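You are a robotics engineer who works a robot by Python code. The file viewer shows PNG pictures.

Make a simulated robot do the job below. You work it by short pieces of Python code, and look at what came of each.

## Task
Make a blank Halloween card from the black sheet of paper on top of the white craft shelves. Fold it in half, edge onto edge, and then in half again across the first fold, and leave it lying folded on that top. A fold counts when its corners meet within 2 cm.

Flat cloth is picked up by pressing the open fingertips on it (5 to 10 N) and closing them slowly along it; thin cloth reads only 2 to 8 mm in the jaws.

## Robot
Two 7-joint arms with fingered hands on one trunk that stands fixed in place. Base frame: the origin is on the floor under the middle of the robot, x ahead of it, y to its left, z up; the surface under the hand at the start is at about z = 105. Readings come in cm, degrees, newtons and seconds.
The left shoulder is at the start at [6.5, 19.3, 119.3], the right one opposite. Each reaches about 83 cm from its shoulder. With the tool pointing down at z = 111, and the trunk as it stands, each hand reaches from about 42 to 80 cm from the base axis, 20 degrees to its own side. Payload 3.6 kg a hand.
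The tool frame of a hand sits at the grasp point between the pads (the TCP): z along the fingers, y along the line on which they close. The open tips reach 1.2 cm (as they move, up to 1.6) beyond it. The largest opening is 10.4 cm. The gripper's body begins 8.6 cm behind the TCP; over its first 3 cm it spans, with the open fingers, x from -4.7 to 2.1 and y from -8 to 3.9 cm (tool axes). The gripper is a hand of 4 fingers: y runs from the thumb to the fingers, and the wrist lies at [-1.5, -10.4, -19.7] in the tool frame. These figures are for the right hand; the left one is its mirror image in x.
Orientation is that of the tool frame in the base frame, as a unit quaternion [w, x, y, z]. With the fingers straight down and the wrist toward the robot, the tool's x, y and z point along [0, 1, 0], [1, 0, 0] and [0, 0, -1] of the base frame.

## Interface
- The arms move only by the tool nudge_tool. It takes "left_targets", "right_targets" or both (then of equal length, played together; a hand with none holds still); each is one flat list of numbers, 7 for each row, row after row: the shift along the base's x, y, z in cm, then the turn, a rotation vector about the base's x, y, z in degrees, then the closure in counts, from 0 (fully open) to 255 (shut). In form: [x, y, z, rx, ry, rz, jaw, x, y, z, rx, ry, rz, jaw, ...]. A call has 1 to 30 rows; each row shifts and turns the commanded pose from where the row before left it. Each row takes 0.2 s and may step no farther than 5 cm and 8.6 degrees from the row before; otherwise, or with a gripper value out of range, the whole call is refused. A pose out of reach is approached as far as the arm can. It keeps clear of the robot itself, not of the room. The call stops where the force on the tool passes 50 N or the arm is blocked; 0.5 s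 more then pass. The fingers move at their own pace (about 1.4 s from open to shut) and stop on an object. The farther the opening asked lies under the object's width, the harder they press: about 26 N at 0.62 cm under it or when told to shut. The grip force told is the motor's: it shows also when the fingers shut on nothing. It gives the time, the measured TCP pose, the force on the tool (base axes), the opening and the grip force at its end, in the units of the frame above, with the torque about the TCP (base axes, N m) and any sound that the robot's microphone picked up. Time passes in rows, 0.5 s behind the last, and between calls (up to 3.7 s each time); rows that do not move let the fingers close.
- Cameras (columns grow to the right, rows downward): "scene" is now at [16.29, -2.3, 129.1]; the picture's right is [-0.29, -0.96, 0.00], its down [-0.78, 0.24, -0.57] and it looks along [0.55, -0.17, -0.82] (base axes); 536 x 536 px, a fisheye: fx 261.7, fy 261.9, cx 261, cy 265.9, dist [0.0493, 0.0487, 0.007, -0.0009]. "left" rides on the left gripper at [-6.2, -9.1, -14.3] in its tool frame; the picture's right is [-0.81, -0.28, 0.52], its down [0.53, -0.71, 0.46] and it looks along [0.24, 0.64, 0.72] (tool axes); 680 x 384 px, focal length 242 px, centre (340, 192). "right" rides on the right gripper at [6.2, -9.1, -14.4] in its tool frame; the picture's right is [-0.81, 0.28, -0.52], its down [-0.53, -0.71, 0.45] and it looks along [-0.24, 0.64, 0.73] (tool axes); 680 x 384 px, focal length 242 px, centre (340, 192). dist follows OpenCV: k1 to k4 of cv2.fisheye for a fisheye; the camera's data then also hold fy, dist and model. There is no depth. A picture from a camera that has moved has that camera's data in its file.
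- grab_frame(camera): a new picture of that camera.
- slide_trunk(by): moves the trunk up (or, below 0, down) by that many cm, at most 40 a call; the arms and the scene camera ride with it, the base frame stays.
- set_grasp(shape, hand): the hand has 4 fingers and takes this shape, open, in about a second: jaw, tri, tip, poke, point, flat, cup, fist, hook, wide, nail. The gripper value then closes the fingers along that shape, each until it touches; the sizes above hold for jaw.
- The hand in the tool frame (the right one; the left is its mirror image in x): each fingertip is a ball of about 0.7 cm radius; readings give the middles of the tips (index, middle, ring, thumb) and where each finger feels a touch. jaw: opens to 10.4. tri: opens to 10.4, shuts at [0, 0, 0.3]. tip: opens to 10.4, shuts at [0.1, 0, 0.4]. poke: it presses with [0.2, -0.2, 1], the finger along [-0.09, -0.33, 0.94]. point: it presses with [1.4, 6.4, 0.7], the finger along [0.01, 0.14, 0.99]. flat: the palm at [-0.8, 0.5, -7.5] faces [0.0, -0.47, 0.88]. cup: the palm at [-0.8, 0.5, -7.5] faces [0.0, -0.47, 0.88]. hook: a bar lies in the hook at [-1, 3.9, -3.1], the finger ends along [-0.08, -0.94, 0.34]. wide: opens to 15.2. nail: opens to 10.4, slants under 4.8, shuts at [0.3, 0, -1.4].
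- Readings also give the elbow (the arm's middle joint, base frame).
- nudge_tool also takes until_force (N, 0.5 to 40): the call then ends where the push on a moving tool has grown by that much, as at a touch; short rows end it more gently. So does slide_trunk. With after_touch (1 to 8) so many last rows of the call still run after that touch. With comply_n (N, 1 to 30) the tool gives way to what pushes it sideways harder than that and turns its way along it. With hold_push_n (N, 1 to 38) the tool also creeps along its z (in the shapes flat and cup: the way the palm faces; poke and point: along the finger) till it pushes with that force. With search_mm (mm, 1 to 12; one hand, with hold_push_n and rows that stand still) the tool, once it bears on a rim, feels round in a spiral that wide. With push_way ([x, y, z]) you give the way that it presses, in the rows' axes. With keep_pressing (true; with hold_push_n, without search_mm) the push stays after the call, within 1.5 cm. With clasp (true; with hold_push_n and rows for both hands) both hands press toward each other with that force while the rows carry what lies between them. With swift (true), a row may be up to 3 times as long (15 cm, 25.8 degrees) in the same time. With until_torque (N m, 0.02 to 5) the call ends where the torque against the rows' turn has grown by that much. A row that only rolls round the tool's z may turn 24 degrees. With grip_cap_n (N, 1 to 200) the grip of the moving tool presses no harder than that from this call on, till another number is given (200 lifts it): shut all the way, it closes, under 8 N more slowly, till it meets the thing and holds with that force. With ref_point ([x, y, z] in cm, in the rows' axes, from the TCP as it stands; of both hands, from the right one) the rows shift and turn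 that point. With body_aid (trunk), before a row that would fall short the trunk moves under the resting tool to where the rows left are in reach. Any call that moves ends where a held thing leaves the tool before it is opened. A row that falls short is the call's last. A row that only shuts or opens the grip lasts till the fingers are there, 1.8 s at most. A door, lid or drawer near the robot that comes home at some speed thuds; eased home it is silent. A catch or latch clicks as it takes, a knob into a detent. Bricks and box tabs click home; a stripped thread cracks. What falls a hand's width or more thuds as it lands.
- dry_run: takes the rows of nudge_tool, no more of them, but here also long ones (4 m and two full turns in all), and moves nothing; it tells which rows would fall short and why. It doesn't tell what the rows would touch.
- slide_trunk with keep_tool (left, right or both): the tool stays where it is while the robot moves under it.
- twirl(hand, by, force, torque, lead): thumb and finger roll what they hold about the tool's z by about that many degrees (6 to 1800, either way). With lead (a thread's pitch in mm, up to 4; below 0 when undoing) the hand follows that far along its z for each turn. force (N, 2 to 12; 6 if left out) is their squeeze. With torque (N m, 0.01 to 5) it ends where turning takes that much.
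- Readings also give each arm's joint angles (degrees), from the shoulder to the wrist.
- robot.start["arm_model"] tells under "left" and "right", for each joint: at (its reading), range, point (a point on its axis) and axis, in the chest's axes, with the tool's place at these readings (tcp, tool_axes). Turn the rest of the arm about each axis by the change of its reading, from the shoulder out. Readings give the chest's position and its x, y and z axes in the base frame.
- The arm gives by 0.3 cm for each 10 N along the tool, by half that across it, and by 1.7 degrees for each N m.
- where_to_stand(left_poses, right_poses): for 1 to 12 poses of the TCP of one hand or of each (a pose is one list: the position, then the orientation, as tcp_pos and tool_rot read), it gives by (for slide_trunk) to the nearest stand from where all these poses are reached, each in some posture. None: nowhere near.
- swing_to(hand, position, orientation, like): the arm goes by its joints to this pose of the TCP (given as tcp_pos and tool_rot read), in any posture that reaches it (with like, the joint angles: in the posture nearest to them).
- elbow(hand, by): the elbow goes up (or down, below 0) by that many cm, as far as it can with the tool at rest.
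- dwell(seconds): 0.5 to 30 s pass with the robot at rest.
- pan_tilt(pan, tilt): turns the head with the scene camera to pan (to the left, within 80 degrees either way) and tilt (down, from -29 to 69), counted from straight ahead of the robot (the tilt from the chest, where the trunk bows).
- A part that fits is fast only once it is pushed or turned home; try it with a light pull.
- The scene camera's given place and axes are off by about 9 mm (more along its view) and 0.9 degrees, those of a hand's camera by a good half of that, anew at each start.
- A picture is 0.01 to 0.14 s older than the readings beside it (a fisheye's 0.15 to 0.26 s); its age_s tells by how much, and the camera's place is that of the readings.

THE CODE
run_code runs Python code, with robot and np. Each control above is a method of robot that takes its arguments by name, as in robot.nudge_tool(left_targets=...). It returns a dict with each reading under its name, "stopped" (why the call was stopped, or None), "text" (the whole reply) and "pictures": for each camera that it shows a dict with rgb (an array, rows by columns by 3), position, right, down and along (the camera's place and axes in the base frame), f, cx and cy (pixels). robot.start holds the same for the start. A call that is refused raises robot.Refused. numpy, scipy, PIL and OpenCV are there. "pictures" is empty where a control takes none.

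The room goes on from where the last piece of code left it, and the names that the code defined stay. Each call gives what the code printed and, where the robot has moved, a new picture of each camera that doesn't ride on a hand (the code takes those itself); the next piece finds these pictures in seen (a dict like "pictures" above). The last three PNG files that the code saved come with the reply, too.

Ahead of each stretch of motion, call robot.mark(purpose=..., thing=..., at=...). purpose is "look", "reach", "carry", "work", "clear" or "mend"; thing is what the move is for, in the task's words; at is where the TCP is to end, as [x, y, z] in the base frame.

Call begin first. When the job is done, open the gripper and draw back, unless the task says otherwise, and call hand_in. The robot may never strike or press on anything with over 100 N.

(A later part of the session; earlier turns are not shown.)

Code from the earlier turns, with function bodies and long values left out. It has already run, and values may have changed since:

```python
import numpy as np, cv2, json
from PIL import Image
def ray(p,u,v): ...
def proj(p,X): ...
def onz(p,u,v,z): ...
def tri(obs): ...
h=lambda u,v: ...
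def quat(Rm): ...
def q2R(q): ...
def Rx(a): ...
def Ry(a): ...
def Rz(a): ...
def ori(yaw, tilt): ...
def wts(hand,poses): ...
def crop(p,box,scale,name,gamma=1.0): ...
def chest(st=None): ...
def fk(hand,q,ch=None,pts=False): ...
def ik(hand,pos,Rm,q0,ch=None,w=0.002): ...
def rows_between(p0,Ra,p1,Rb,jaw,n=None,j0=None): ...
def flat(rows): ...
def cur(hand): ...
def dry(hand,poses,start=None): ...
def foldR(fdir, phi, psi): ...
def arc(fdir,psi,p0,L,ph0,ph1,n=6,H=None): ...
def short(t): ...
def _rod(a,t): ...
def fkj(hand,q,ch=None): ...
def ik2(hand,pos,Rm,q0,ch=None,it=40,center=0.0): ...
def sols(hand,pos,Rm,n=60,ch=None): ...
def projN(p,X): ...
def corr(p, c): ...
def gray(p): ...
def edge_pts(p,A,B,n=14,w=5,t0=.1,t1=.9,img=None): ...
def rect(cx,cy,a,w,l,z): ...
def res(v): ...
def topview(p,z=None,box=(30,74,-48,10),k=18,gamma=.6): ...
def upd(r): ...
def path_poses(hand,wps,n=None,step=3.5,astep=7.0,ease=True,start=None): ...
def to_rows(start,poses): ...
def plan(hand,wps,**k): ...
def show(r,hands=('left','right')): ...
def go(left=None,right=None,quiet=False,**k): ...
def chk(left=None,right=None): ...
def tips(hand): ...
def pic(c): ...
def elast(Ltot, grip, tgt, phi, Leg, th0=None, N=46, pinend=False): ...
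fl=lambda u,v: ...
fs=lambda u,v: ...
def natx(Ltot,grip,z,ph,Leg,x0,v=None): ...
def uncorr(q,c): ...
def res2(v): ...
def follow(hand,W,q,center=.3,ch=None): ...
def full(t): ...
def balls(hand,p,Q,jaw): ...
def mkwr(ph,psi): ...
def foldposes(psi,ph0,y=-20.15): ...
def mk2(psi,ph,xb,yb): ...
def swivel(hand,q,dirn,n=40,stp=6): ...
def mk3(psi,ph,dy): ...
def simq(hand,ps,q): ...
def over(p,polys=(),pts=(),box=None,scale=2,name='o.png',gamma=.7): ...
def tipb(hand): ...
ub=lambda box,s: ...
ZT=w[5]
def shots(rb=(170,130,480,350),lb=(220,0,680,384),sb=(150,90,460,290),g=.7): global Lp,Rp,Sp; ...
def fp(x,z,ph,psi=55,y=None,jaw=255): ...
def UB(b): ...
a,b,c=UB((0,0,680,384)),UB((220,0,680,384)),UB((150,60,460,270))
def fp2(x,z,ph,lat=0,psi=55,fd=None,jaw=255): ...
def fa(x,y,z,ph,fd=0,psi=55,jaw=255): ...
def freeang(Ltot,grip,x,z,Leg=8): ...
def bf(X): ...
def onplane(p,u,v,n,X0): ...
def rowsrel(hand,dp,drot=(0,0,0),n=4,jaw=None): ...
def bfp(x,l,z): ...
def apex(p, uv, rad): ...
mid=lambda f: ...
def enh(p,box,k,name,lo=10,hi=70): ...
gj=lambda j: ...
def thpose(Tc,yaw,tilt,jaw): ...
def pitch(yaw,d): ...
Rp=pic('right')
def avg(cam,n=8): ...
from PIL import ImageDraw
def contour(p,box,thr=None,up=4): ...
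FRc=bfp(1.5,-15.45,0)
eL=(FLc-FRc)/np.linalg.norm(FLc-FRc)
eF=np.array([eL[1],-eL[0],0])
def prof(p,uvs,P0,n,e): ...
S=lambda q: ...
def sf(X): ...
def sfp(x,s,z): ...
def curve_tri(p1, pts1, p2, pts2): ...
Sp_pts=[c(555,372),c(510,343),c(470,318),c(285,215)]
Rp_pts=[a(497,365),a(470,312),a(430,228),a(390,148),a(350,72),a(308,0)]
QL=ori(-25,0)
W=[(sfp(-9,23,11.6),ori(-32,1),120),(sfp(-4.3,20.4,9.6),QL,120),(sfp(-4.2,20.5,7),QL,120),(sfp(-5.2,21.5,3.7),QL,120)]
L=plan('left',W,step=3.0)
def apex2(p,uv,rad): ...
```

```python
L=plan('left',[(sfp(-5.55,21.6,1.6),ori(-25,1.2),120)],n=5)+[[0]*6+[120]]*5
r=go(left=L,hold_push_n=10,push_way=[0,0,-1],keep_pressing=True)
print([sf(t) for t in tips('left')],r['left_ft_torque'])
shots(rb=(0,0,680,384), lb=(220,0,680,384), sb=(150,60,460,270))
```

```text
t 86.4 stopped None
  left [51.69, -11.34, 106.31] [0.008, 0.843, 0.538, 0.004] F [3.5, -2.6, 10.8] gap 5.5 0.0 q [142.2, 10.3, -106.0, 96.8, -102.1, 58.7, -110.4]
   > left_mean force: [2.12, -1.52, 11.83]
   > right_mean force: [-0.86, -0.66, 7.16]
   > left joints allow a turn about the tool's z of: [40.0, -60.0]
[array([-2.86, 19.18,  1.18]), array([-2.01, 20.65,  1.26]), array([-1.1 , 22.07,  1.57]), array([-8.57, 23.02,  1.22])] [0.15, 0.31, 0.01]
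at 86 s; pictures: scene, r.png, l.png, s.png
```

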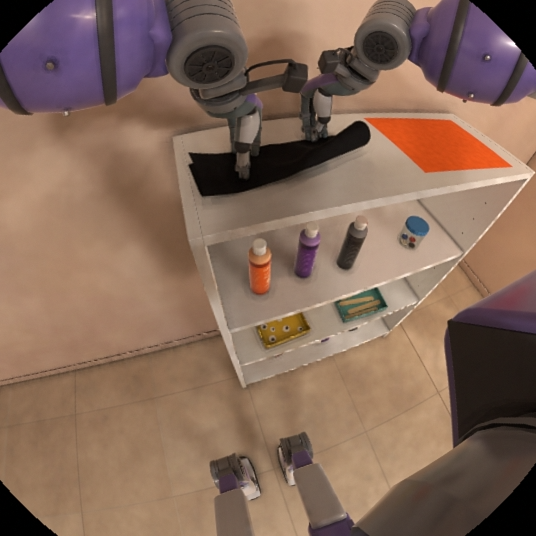

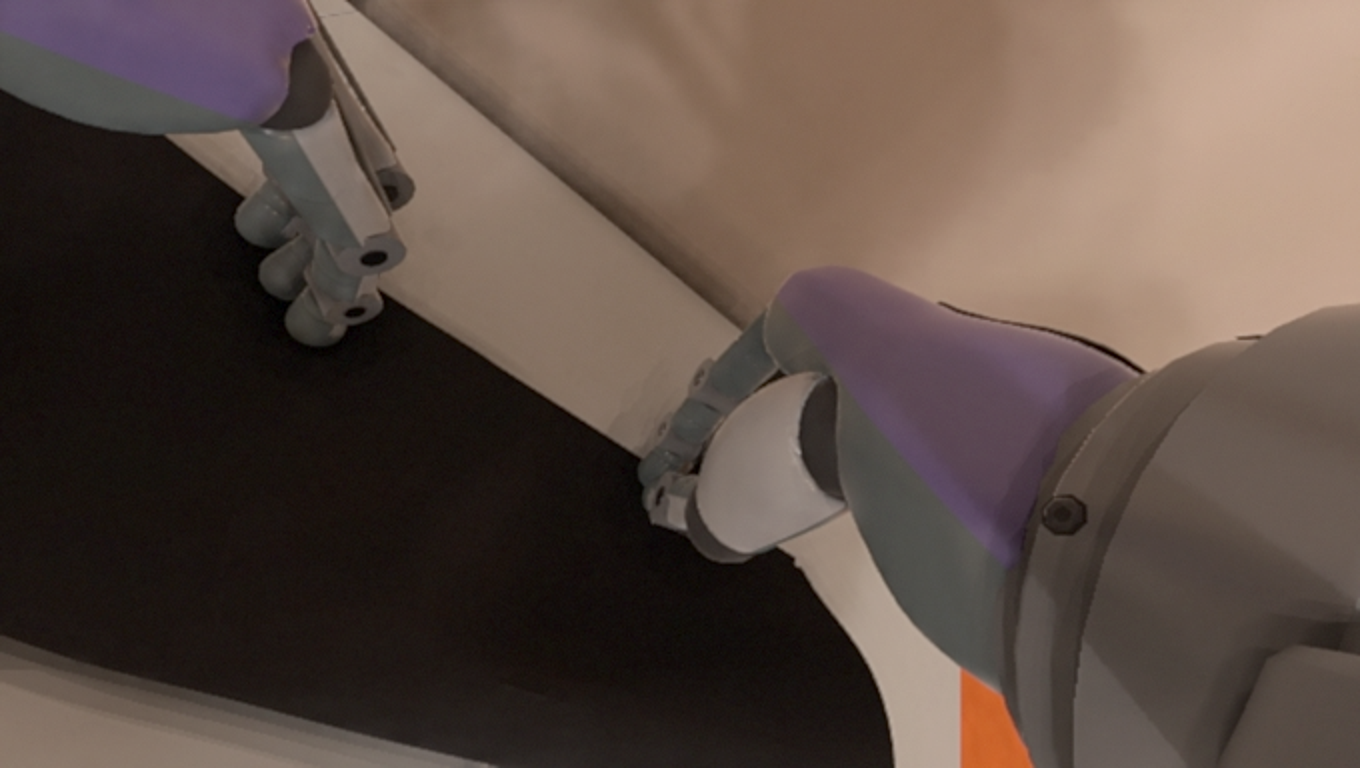

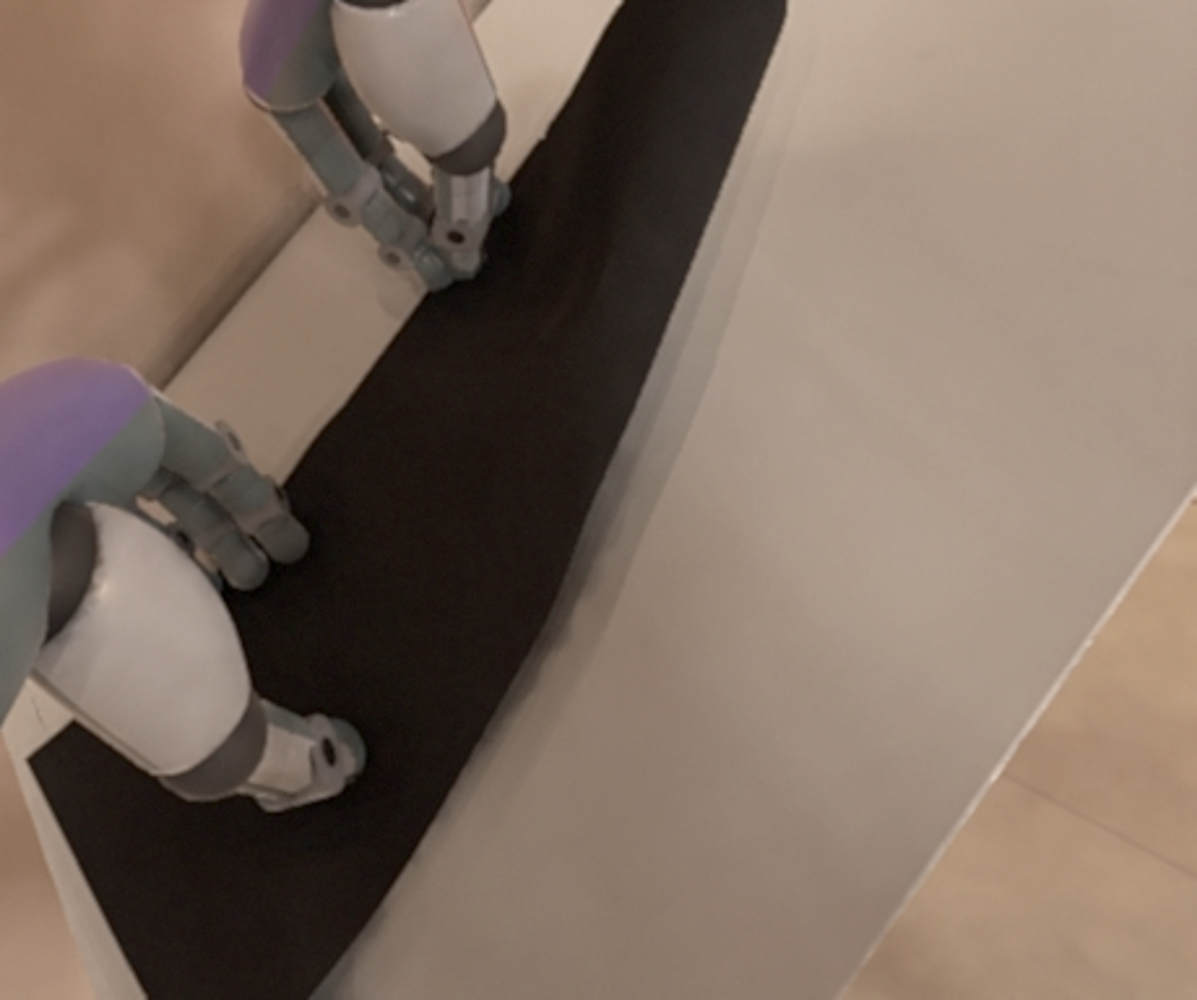

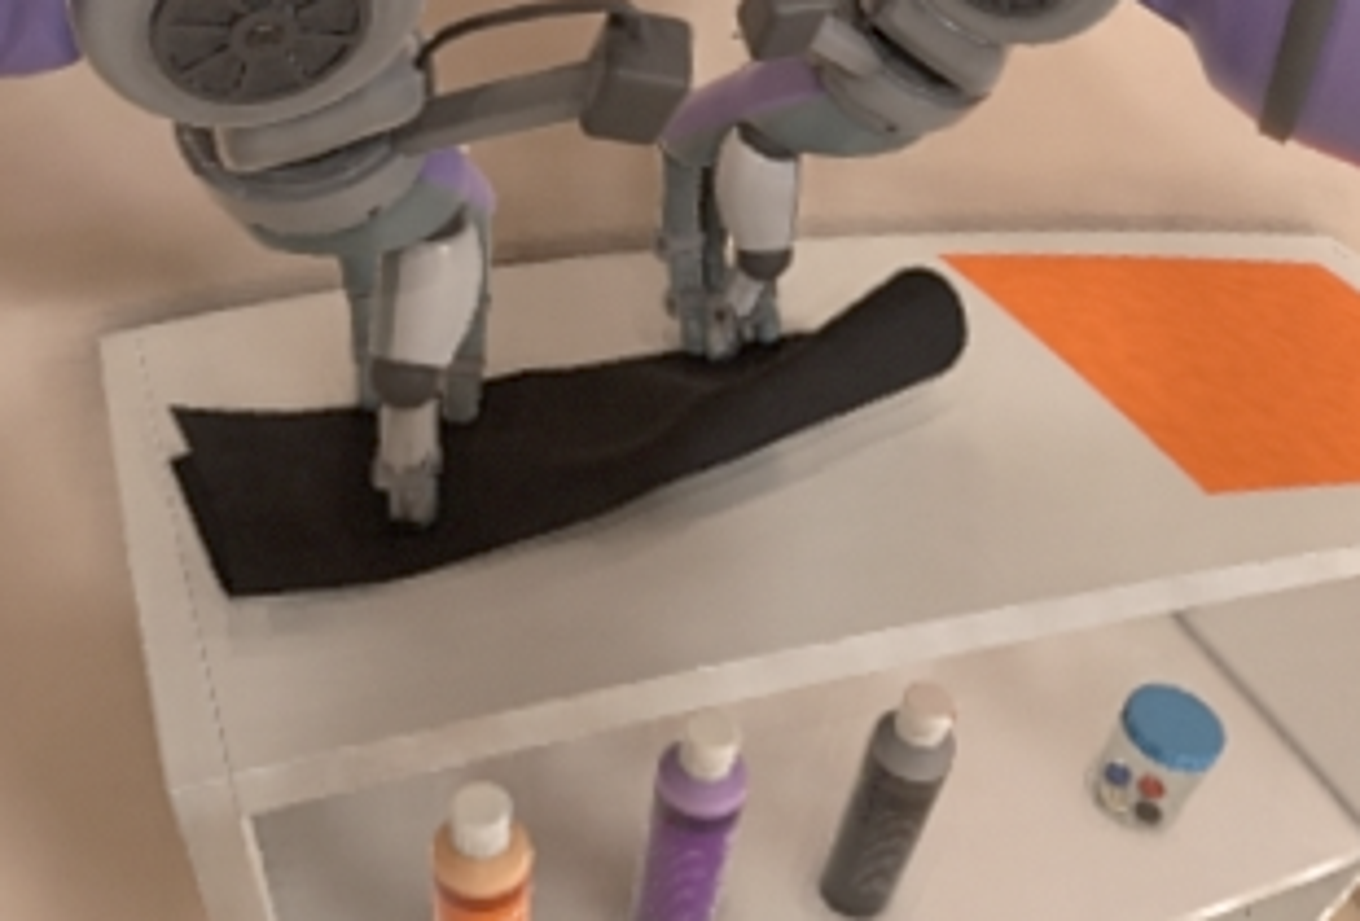

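```python
print([sf(onz(Lp,*b(*uv),ZT+.25)) for uv in ((312,999),(370,918),(415,850),(470,757),(530,655),(565,580),(600,485),(700,245),(785,20))])
print([sf(onz(Sp,*c(*uv),ZT+.25)) for uv in ((230,597),(310,592),(390,580),(500,547),(615,508),(700,470),(940,375))])
X,e=tri([(Sp,*c(169,407)),(Lp,*b(28,762))]); print('flap L corner',sf(X),e,'base FL',sf(onz(Sp,*c(171,459),ZT+.1)))
print('far edge',[sf(onz(Lp,*b(*uv),ZT+.1)) for uv in ((285,483),(320,432),(345,404),(425,295),(545,140))])
for X,e in curve_tri(Sp,[c(500,547),c(615,508),c(700,470),c(820,420),c(940,375)],Lp,[b(*uv) for uv in ((415,850),(470,757),(530,655),(565,580),(600,485),(700,245),(785,20),(790,0))]): print(sf(X),e)
im=Image.new('RGB',(1200,700),'white'); D=ImageDraw.Draw(im); k=70
S=lambda q:(1100+q[0]*k,640-q[1]*k)
for x in range(-15,2): D.line([S((x,-1)),S((x,9))],fill=(220,220,220)); D.text(S((x,-.5)),str(x),fill='black')
for z in range(0,9): D.line([S((-15,z)),S((1,z))],fill=(220,220,220)); D.text(S((-15.5,z)),str(z),fill='black')
for p,box,col in ((Sp,(330,115,373,160),'blue'),(Rp,(388,270,460,384),'green')):
    for q in prof(p,contour(p,box),sfp(0,.5,0),eL,eF): x,y=S(q); D.ellipse([x-1,y-1,x+1,y+1],fill=col)
im.save('prof.png')
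```

```text
[array([-11.2 ,  27.69,   0.25]), array([-11.28,  25.46,   0.25]), array([-11.29,  23.6 ,   0.25]), array([-11.16,  21.08,   0.25]), array([-11.  ,  18.18,   0.25]), array([-10.69,  16.05,   0.25]), array([-10.05,  13.26,   0.25]), array([-8.47,  4.9 ,  0.25]), array([-6.31, -5.02,  0.25])]
[array([-10.01,  29.96,   0.25]), array([-10.87,  27.46,   0.25]), array([-11.32,  24.86,   0.25]), array([-11.03,  20.87,   0.25]), array([-10.35,  16.23,   0.25]), array([-9.17, 12.13,  0.25]), array([-5.43, -2.28,  0.25])]
flap L corner [-0.47 29.9   2.44] [0.05, 0.05] base FL [-0.34 30.22  0.1 ]
far edge [array([ 0.22, 17.49,  0.1 ]), array([ 0.35, 15.11,  0.1 ]), array([ 0.15, 13.68,  0.1 ]), array([0.19, 8.24, 0.1 ]), array([-0.06,  0.04,  0.1 ])]
[-11.18  20.92   0.36] 0.01
[-10.92  16.54   0.7 ] 0.01
[-10.24  12.8    1.06] 0.04
[-9.48  7.28  1.75] 0.01
[-8.1   0.45  2.  ] 0.07
at 86 s; pictures: prof.png
```

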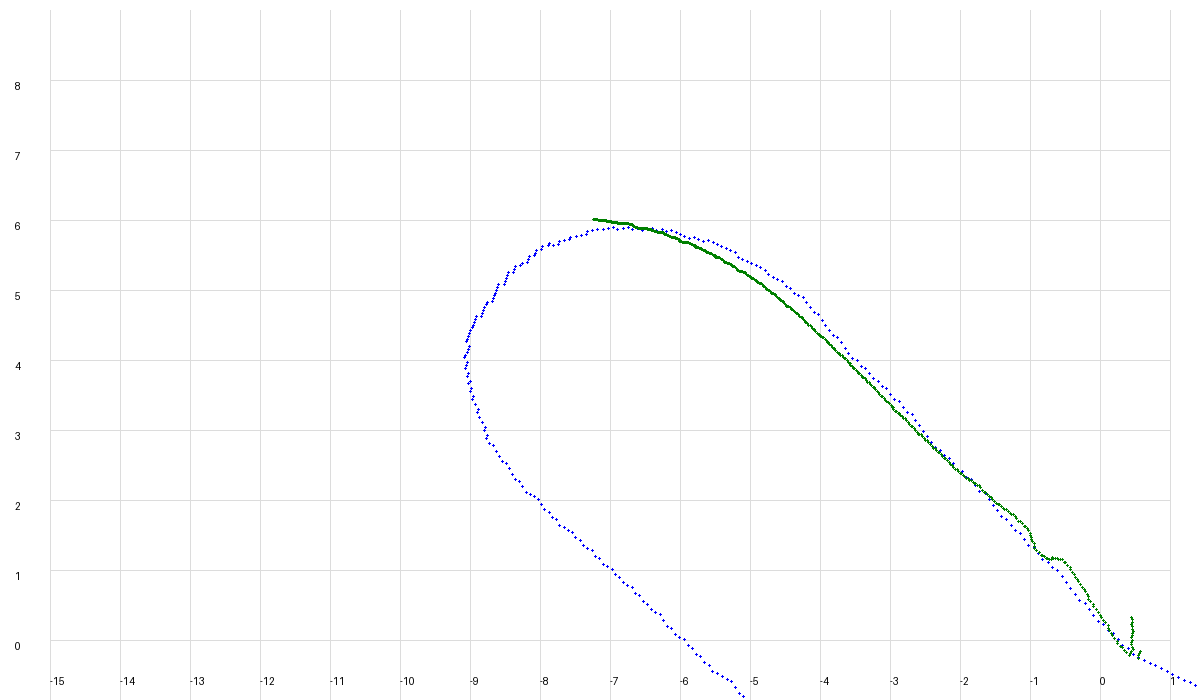

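```python
QRr=ori(25,0)
W=[(sfp(-1.0,7.05,2.1),ori(6.3,1),232),(sfp(-2.6,7.6,4.6),ori(12,1),205),(sfp(-4.4,9.3,7.0),QRr,120)]
R_=plan('right',W,step=2.0); print(len(R_),full(chk(right=R_)))
robot.mark(purpose='work',thing='black sheet of paper',at=list(map(float,sfp(-5.6,9,1.5))))
r=go(right=R_,grip_cap_n=200)
print([sf(t) for t in tips('right')])
shots(rb=(0,0,680,384), lb=(220,0,680,384), sb=(150,60,460,270))
```

```text
6 every row is in reach
t 88.1 stopped None
  right [53.8, -23.14, 111.06] [0.001, 0.538, 0.843, -0.001] F [-0.2, 0.0, -0.8] gap 4.99 0.0 q [-24.7, 119.2, 63.3, 104.4, 98.4, -57.7, 17.7]
   > right joints allow a turn about the tool's z of: [110.0, -100.0]
[array([-1.45, 11.2 ,  5.95]), array([-0.78,  9.73,  5.88]), array([-0.12,  8.04,  6.16]), array([-7.57,  8.14,  5.88])]
at 88 s; pictures: scene, r.png, l.png, s.png
```

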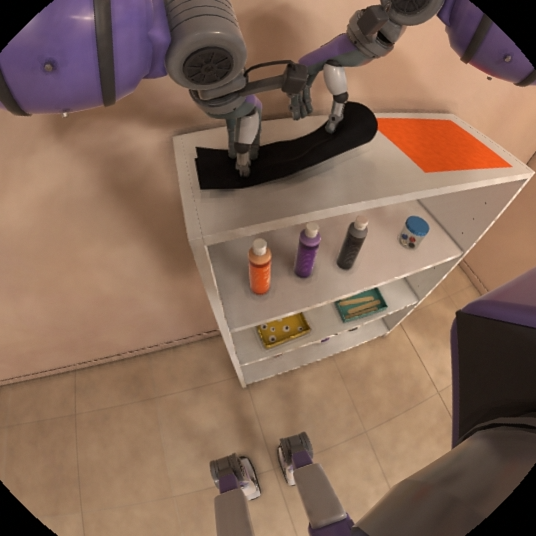

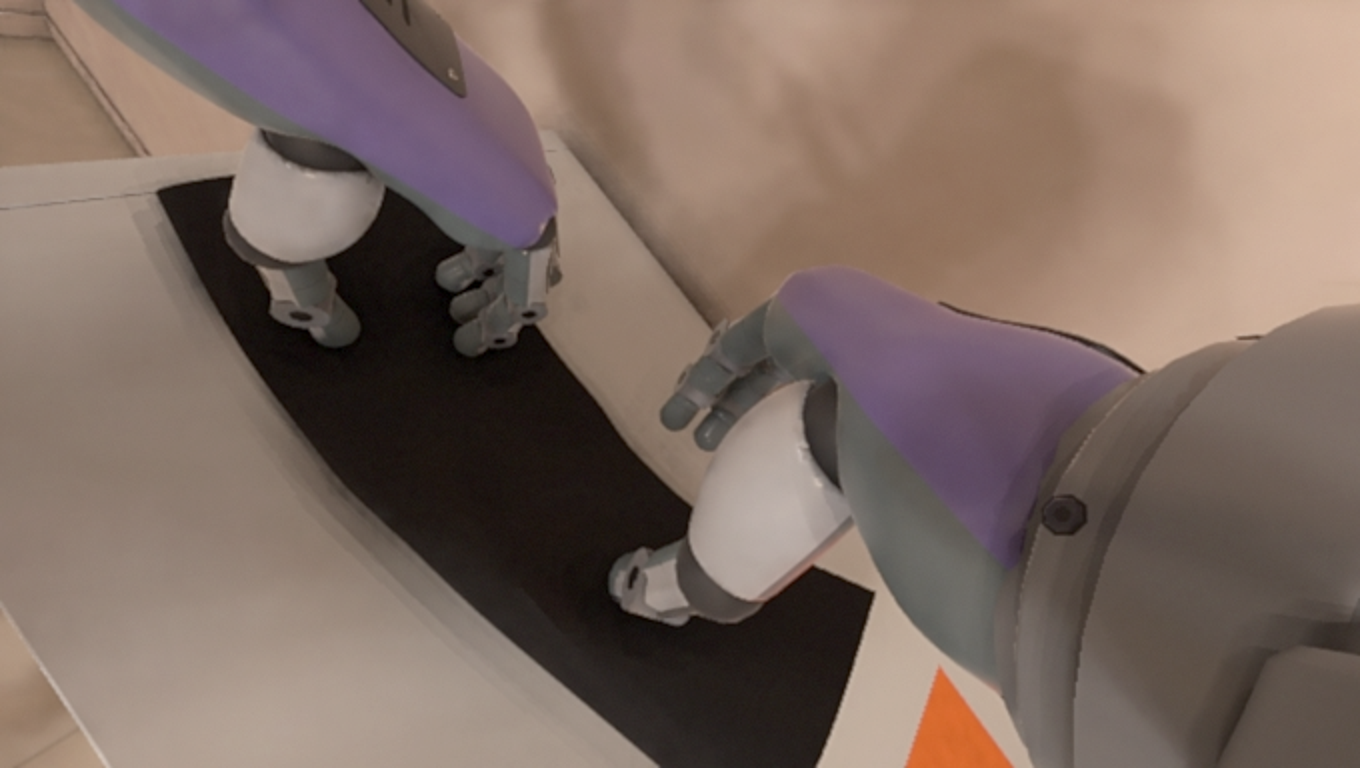

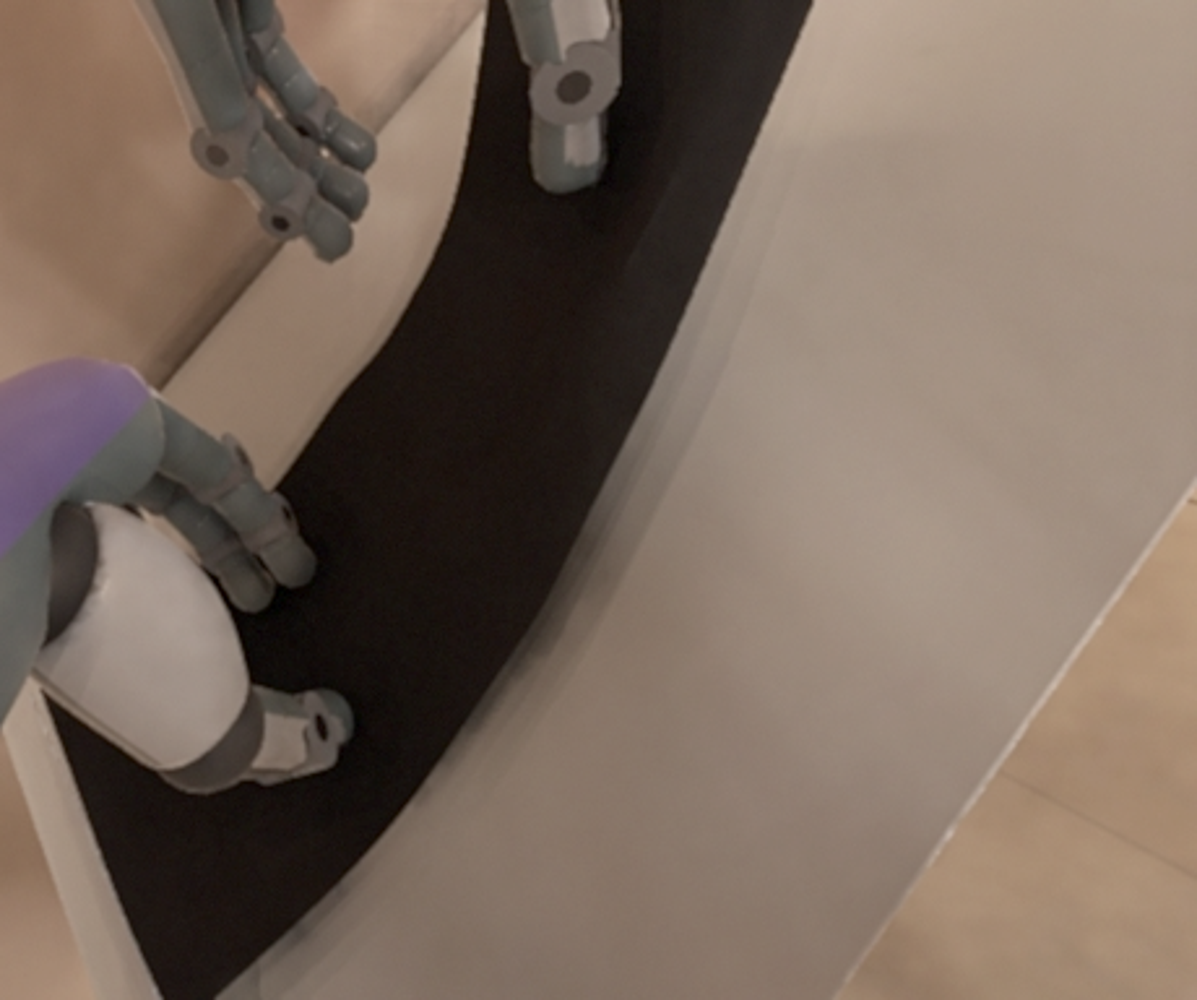

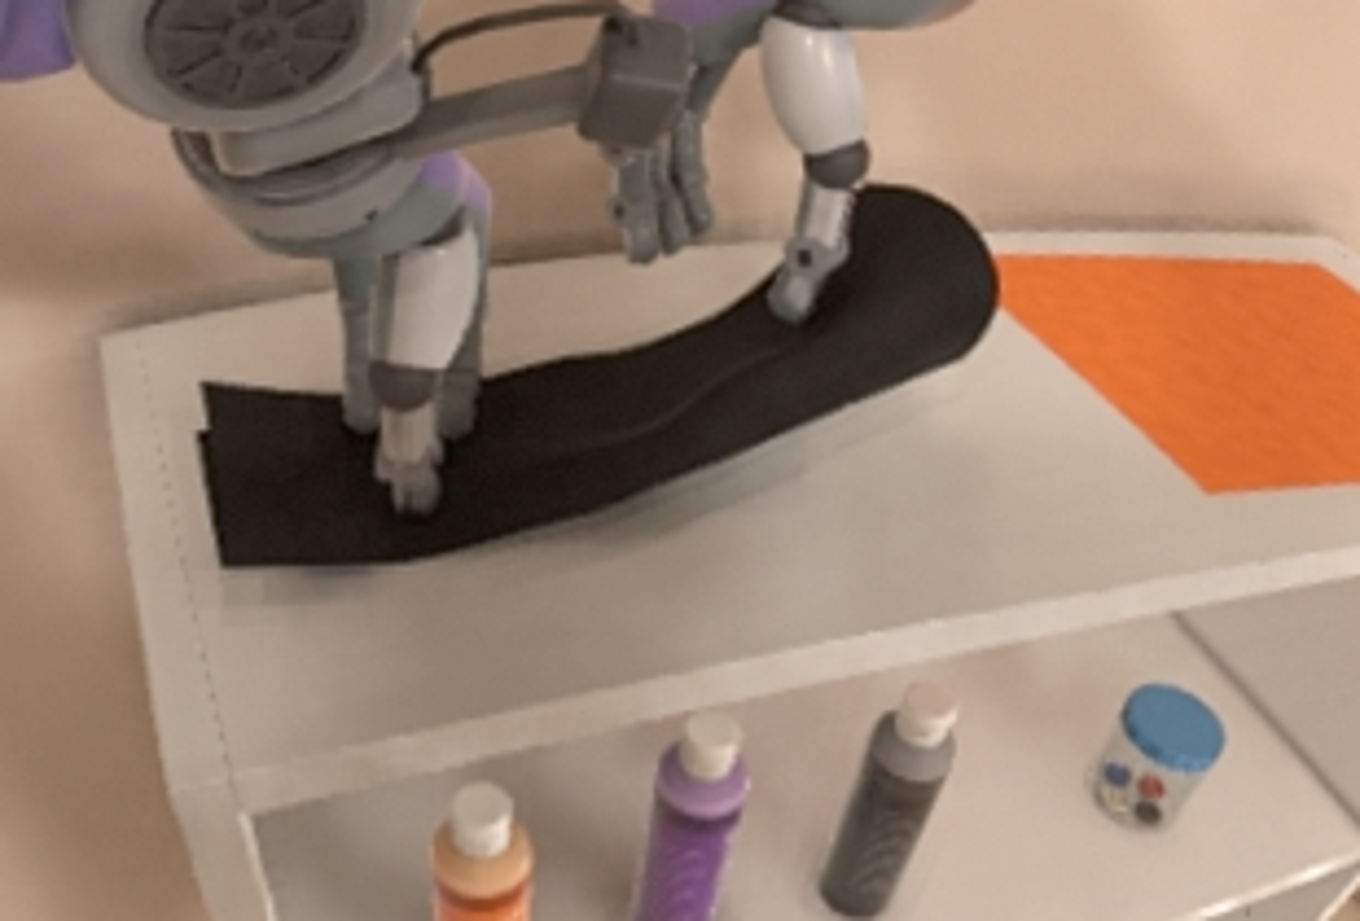

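```python
print(r['text'])
print([sf(t) for t in tips('left')])
print('base FL',sf(onz(Sp,*c(197,431),ZT+.1)))
print([sf(onz(Lp,*b(*uv),ZT+.25)) for uv in ((215,999),(300,922),(385,830),(450,745),(530,630),(590,510))])
print([sf(onz(Sp,*c(*uv),ZT+.25)) for uv in ((222,565),(310,565),(410,561),(500,538),(615,503),(700,468))])
print('far edge R',[sf(onz(Rp,*a(*uv),ZT+.1)) for uv in ((538,326),(595,398),(630,448),(690,503),(875,593))])
for X,e in curve_tri(Sp,[c(490,378),c(560,359),c(630,348),c(700,322),c(775,268)],Rp,[a(*uv) for uv in ((538,326),(595,398),(630,448),(690,503),(815,567),(875,593))]): print('edge',sf(X),e)
for X,e in curve_tri(Sp,[c(500,538),c(615,503),c(700,468),c(820,418),c(940,366)],Rp,[a(*uv) for uv in ((230,325),(290,415),(345,485),(450,583),(550,672),(660,767))]): print('fold',sf(X),e)
```

```text
time: 88.1
left_tcp_pos: [51.58, -11.14, 106.32]
left_tool_rot: [0.008, 0.843, 0.537, 0.005]
left_contact_force: [-1.2, -0.1, 11.4]
left_still pressing with: 10
left_ft_torque: [0.12, 0.3, 0.02]
left_finger_gap: 3.82
left_grip_force: 1.1
left_shape: jaw
left_fingertips: [[-0.58, 2.47, 0.33], [1.09, 2.58, 0.41], [2.78, 2.05, 0.04], [-0.08, -2.49, 0.21]]
left_touch: [-, -, -, [-0.33, -2.91, 1.2]]
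left_joint angles: [142.1, 10.5, -106.1, 97.2, -102.4, 58.6, -110.2]
left_elbow: [35.31, 22.17, 131.03]
right_tcp_pos: [53.8, -23.14, 111.06]
right_tool_rot: [0.001, 0.538, 0.843, -0.001]
right_contact_force: [-0.2, 0.0, -0.8]
right_ft_torque: [0.02, 0.04, -0.02]
right_finger_gap: 4.99
right_grip_force: 0.0
right_shape: jaw
right_fingertips: [[0.61, 3.29, 0.34], [-1.0, 3.39, 0.41], [-2.81, 3.4, 0.13], [-0.05, -3.52, 0.41]]
right_joint angles: [-24.7, 119.2, 63.3, 104.4, 98.4, -57.7, 17.7]
right_elbow: [21.42, -45.04, 128.24]
right joints allow a turn about the tool's z of: [110.0, -100.0]
trunk travel left (down, up): [-41.7, 11.9]
chest position: [4.84, -0.02, 119.5]
chest axes: [[0.8932, -0.0001, -0.4497], [0.0, 1.0, -0.0002], [0.4497, 0.0002, 0.8932]]
head pan, tilt: [-16.8, 54.9]
[array([-3.82, 19.87,  1.27]), array([-2.92, 21.28,  1.19]), array([-2.57, 23.01,  1.55]), array([-7.92, 22.7 ,  1.29])]
base FL [ 1.27 28.86  0.1 ]
[array([-9.37, 29.81,  0.25]), array([-10.07,  26.94,   0.25]), array([-10.55,  23.89,   0.25]), array([-10.71,  21.27,   0.25]), array([-10.77,  17.75,   0.25]), array([-10.31,  14.15,   0.25])]
[array([-8.18, 29.83,  0.25]), array([-9.46, 27.07,  0.25]), array([-10.6 ,  23.93,   0.25]), array([-10.55,  20.68,   0.25]), array([-10.06,  16.09,   0.25]), array([-9.04, 12.06,  0.25])]
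far edge R [array([ 0.32, 19.28,  0.1 ]), array([ 0.06, 14.38,  0.1 ]), array([-0.34, 11.19,  0.1 ]), array([0.25, 6.89, 0.1 ]), array([ 6.31, -5.58,  0.1 ])]
edge [ 0.13 16.79  0.2 ] 0.01
edge [-0.56 13.99  0.91] 0.02
edge [-1.   10.98  1.1 ] 0.0
edge [-1.18  7.88  1.96] 0.03
edge [-0.7   4.1   3.79] 0.01
fold [-10.86  20.79   0.48] 0.02
fold [-11.14  16.71   1.11] 0.02
fold [-10.93  13.31   1.67] 0.0
fold [-10.61   8.27   2.67] 0.03
fold [-10.28   2.92   3.96] 0.14
at 88 s; pictures: none, as the robot has not moved
```

```python
Q45=ori(45,1)
W=[(sfp(-7.0,10.2,6.5),ori(36,1),205),(sfp(-8.7,11.0,5.6),Q45,250),(sfp(-8.8,11.2,3.5),Q45,250),(sfp(-8.8,11.2,1.65),Q45,250)]
R_=plan('right',W,step=1.6,astep=6)+[[0]*6+[250]]*2; print(len(R_),full(chk(right=R_)))
robot.mark(purpose='work',thing='black sheet of paper',at=list(map(float,W[-1][0])))
r=go(right=R_[:6],quiet=True)
r=go(right=R_[6:],hold_push_n=5,push_way=[0,0,-1],keep_pressing=True)
print([sf(t) for t in tips('right')],r['right_ft_torque'],[sf(t) for t in tips('left')],r['left_finger_gap'])
shots(rb=(0,0,680,384), lb=(220,0,680,384), sb=(150,60,460,270))
```

```text
11 every row is in reach
t 91.4 stopped None
  right [49.17, -21.8, 106.34] [0.005, 0.382, 0.924, 0.007] F [-1.1, 0.8, 3.1] gap 0.0 0.0 q [-29.1, 111.8, 62.7, 112.2, 106.0, -52.0, -5.2]
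   > left_mean force: [0.0, -0.16, 10.02]
   > right_mean force: [0.23, -0.36, 1.66]
   > right joints allow a turn about the tool's z of: [70.0, -120.0]
[array([-8.57, 12.1 ,  1.2 ]), array([-7.53, 10.77,  1.21]), array([-6.29,  9.56,  1.53]), array([-9.41, 10.47,  1.28])] [-0.03, 0.01, 0.01] [array([-3.73, 19.8 ,  1.27]), array([-2.86, 21.23,  1.16]), array([-2.62, 22.95,  1.58]), array([-7.84, 22.69,  1.26])] 3.66
at 91 s; pictures: scene, r.png, l.png, s.png
```

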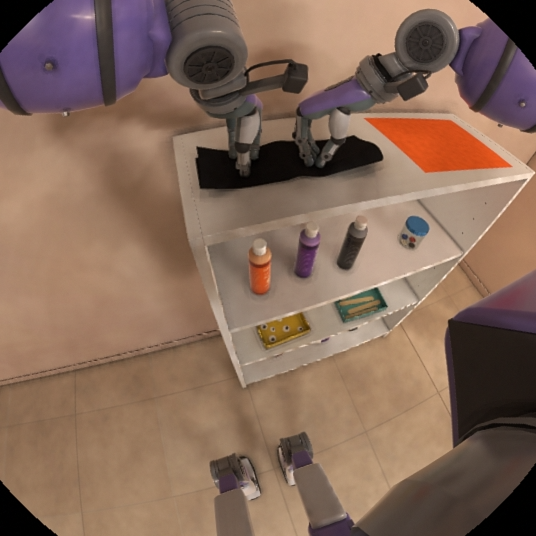

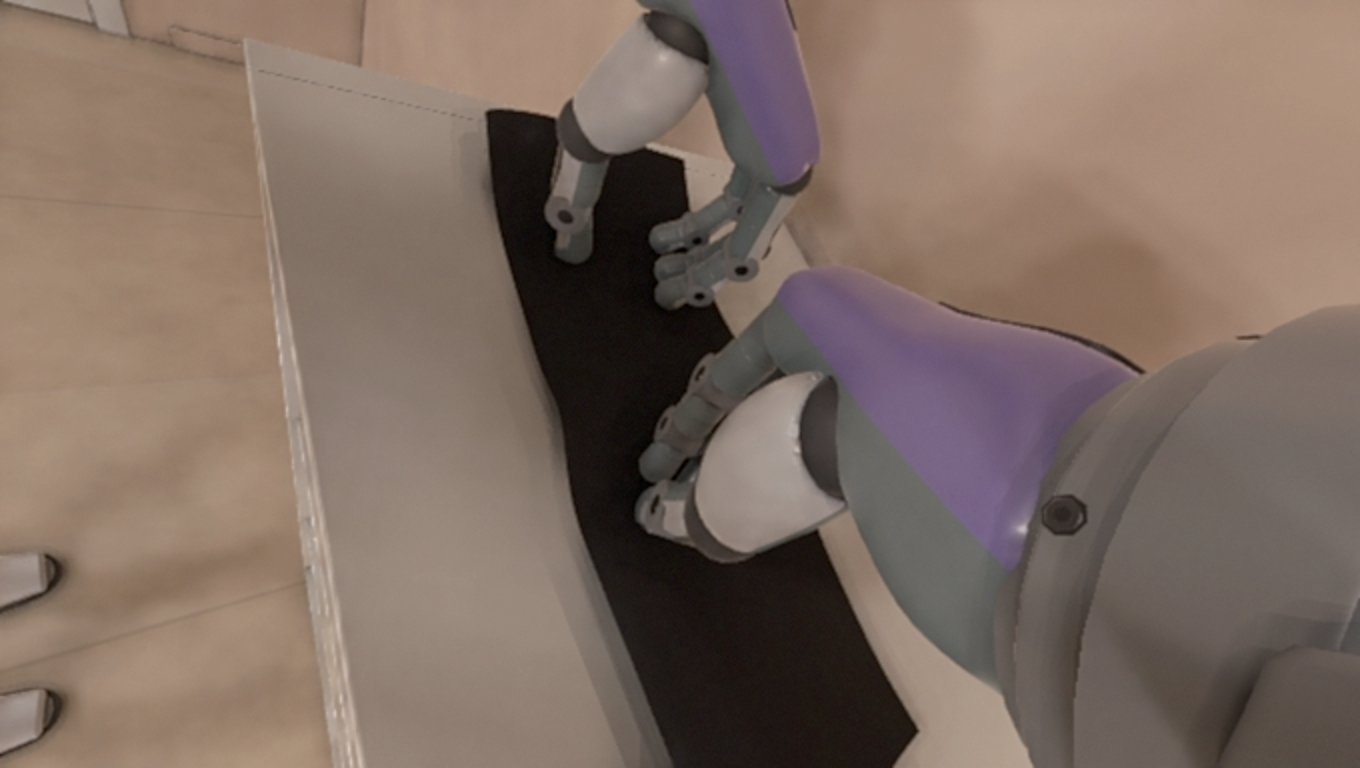

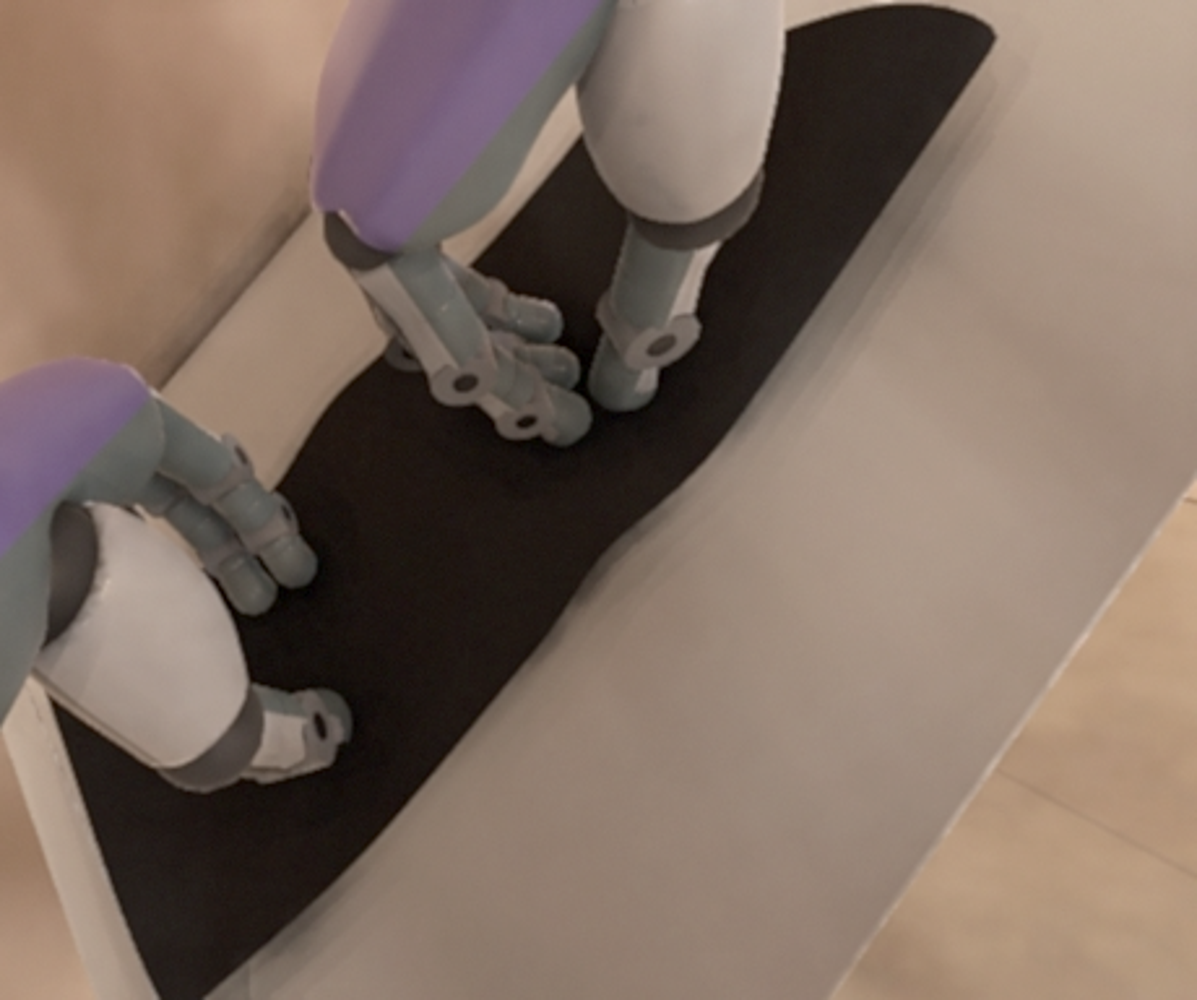

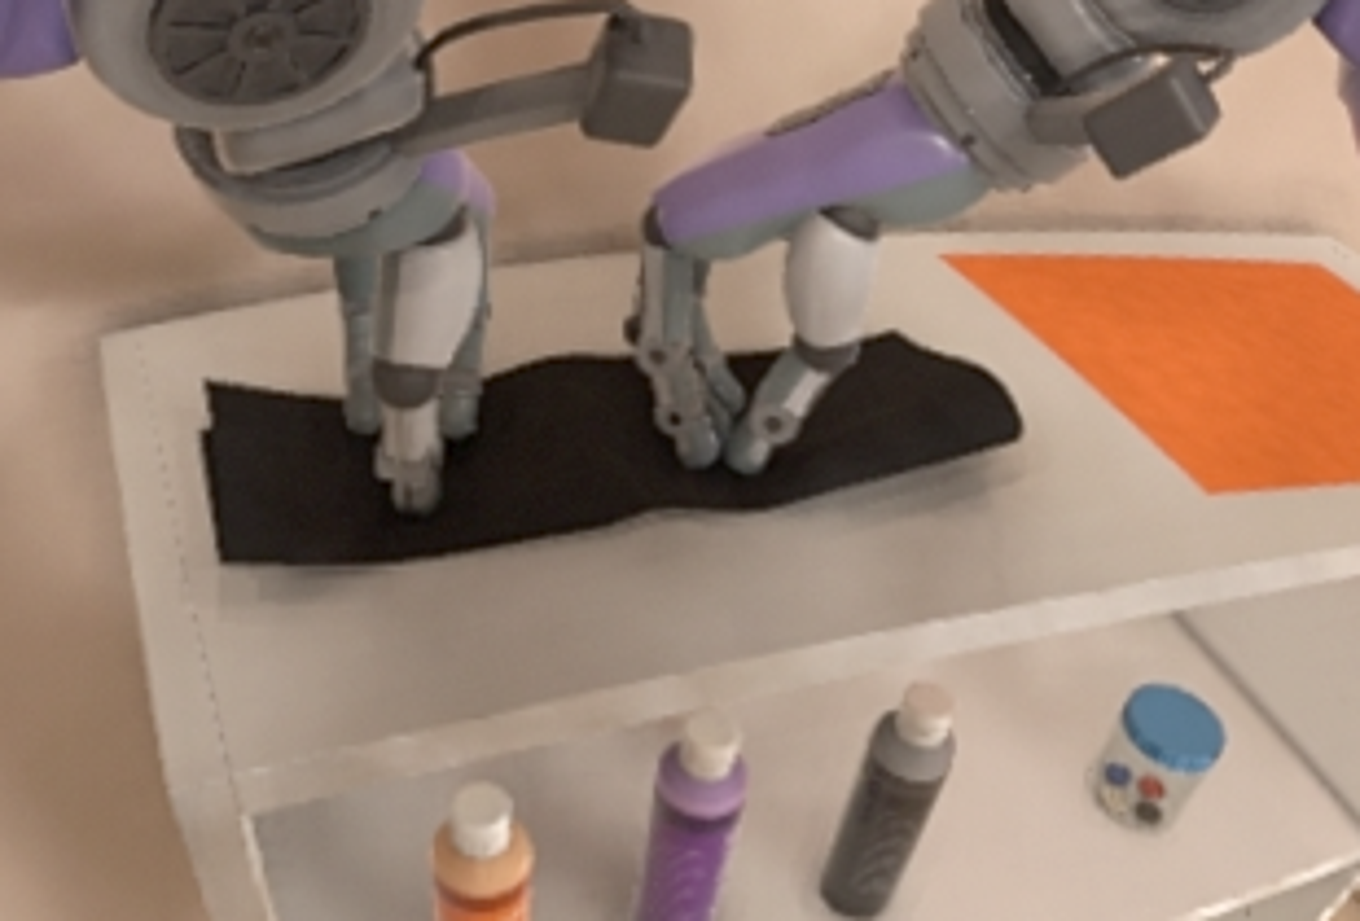

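```python
print('fold L',[sf(onz(Lp,*b(*uv),ZT+.25)) for uv in ((385,830),(470,728),(540,645),(610,545),(700,466),(750,403),(870,228),(996,38))])
print('fold R',[sf(onz(Rp,*a(*uv),ZT+.25)) for uv in ((497,215),(525,320),(557,410),(570,490),(590,560),(630,660),(673,765))])
print('edge R',[sf(onz(Rp,*a(*uv),ZT+.25)) for uv in ((716,303),(735,338),(820,532),(868,640),(918,731))])
print('edge L',[sf(onz(Lp,*b(*uv),ZT+.25)) for uv in ((280,485),(335,398),(472,265),(580,138))])
X,e=tri([(Sp,*c(893,331)),(Rp,*a(918,731))]); print('R corner',sf(X),e)
X,e=tri([(Sp,*c(1022,432)),(Lp,*b(996,38))]); print('R fold end',sf(X),e)
X,e=tri([(Sp,*c(205,380)),(Rp,*a(683,160))]); print('L flap corner',sf(X),e)
X,e=tri([(Sp,*c(220,561)),(Rp,*a(486,111))]); print('L fold end',sf(X),e)
crop(Rp,(400,290,500,384),8,'r.png',.6)
```

```text
fold L [array([-10.6 ,  23.85,   0.25]), array([-10.94,  20.6 ,   0.25]), array([-11.23,  17.91,   0.25]), array([-11.3 ,  14.79,   0.25]), array([-12.07,  11.94,   0.25]), array([-12.24,   9.87,   0.25]), array([-12.34,   4.01,   0.25]), array([-12.37,  -2.86,   0.25])]
fold R [array([-10.45,  25.01,   0.25]), array([-11.18,  19.52,   0.25]), array([-11.41,  15.45,   0.25]), array([-12.14,  12.41,   0.25]), array([-12.42,   9.95,   0.25]), array([-12.42,   6.61,   0.25]), array([-12.4 ,   3.45,   0.25])]
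edge R [array([ 0.1 , 19.51,  0.25]), array([ 0.09, 17.2 ,  0.25]), array([-1.29,  6.54,  0.25]), array([-1.86,  1.75,  0.25]), array([-1.76, -2.12,  0.25])]
edge L [array([ 0.01, 17.79,  0.25]), array([ 0.46, 13.79,  0.25]), array([-1.25,  6.81,  0.25]), array([-1.87,  0.34,  0.25])]
R corner [-2.63 -1.52  1.05] [0.03, 0.03]
R fold end [-13.04   0.25   2.36] [0.04, 0.04]
L flap corner [ 1.24 28.19  2.26] [0.01, 0.01]
L fold end [-9.61 30.02  1.52] [0.04, 0.04]
at 91 s; pictures: r.png
```

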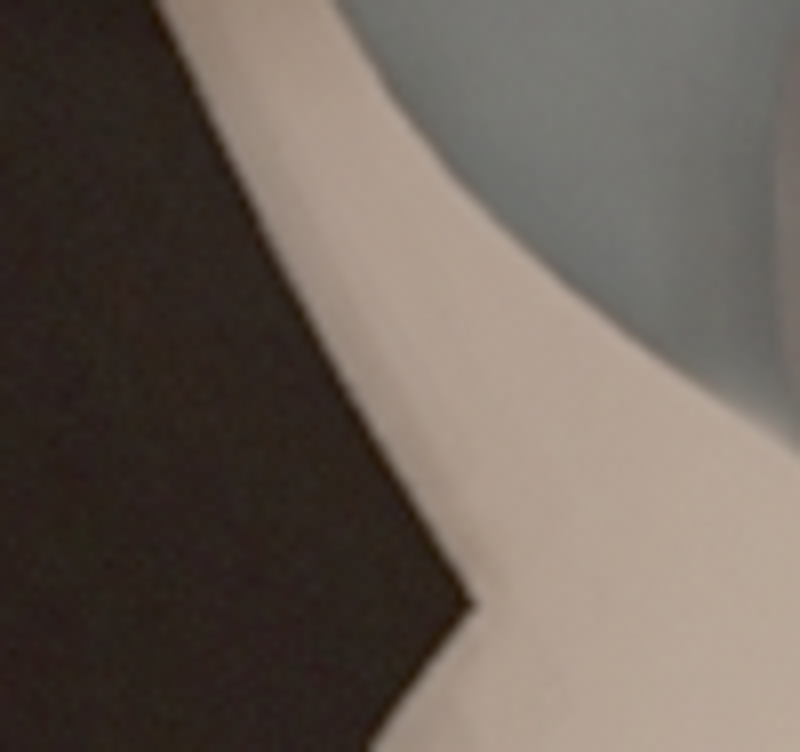

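```python
p,Q=cur('right'); print(sf(p))
R1=plan('right',[(sfp(-9.4,11.5,2.1),Q45,250),(sfp(-10.2,11.7,2.0),Q45,250),(sfp(-10.3,11.7,1.5),Q45,250)],n=4)
r=go(right=R1,quiet=True); print(sf(cur('right')[0]),r['right_contact_force'])
d=sfp(-11.6,2.3,0)-sfp(-10.3,11.7,0)
R2=[[0]*6+[250]]*2+rowsrel('right',d,n=10,jaw=250)+[[0]*6+[250]]
print(full(chk(right=R2)))
robot.mark(purpose='work',thing='black sheet of paper',at=list(map(float,sfp(-11.6,2.3,1.45))))
r=go(right=R2,hold_push_n=4,push_way=[0,0,-1],keep_pressing=True)
print([sf(t) for t in tips('right')],r['right_ft_torque'],[sf(t) for t in tips('left')],r['left_finger_gap'],r['left_contact_force'])
shots(rb=(0,0,680,384), lb=(220,0,680,384), sb=(150,60,460,270))
```

```text
[-8.83 11.1   1.57]
[-10.45  11.59   1.41] [0.9, 1.0, 3.7]
every row is in reach
t 95.7 stopped None
  right [46.88, -30.63, 106.34] [0.002, 0.382, 0.924, 0.01] F [-0.2, 3.3, 4.7] gap 0.25 0.2 q [-25.2, 99.5, 61.1, 107.9, 111.7, -60.7, -21.4]
   > right joints allow a turn about the tool's z of: [190.0, -150.0]
[array([-11.48,   3.45,   1.22]), array([-10.41,   2.12,   1.2 ]), array([-9.18,  0.91,  1.52]), array([-12.52,   1.84,   1.27])] [0.01, 0.07, -0.05] [array([-3.8 , 19.91,  1.25]), array([-2.93, 21.37,  1.2 ]), array([-2.63, 22.96,  1.56]), array([-7.82, 22.47,  1.25])] 3.57 [-1.3, -1.4, 10.1]
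at 96 s; pictures: scene, r.png, l.png, s.png
```

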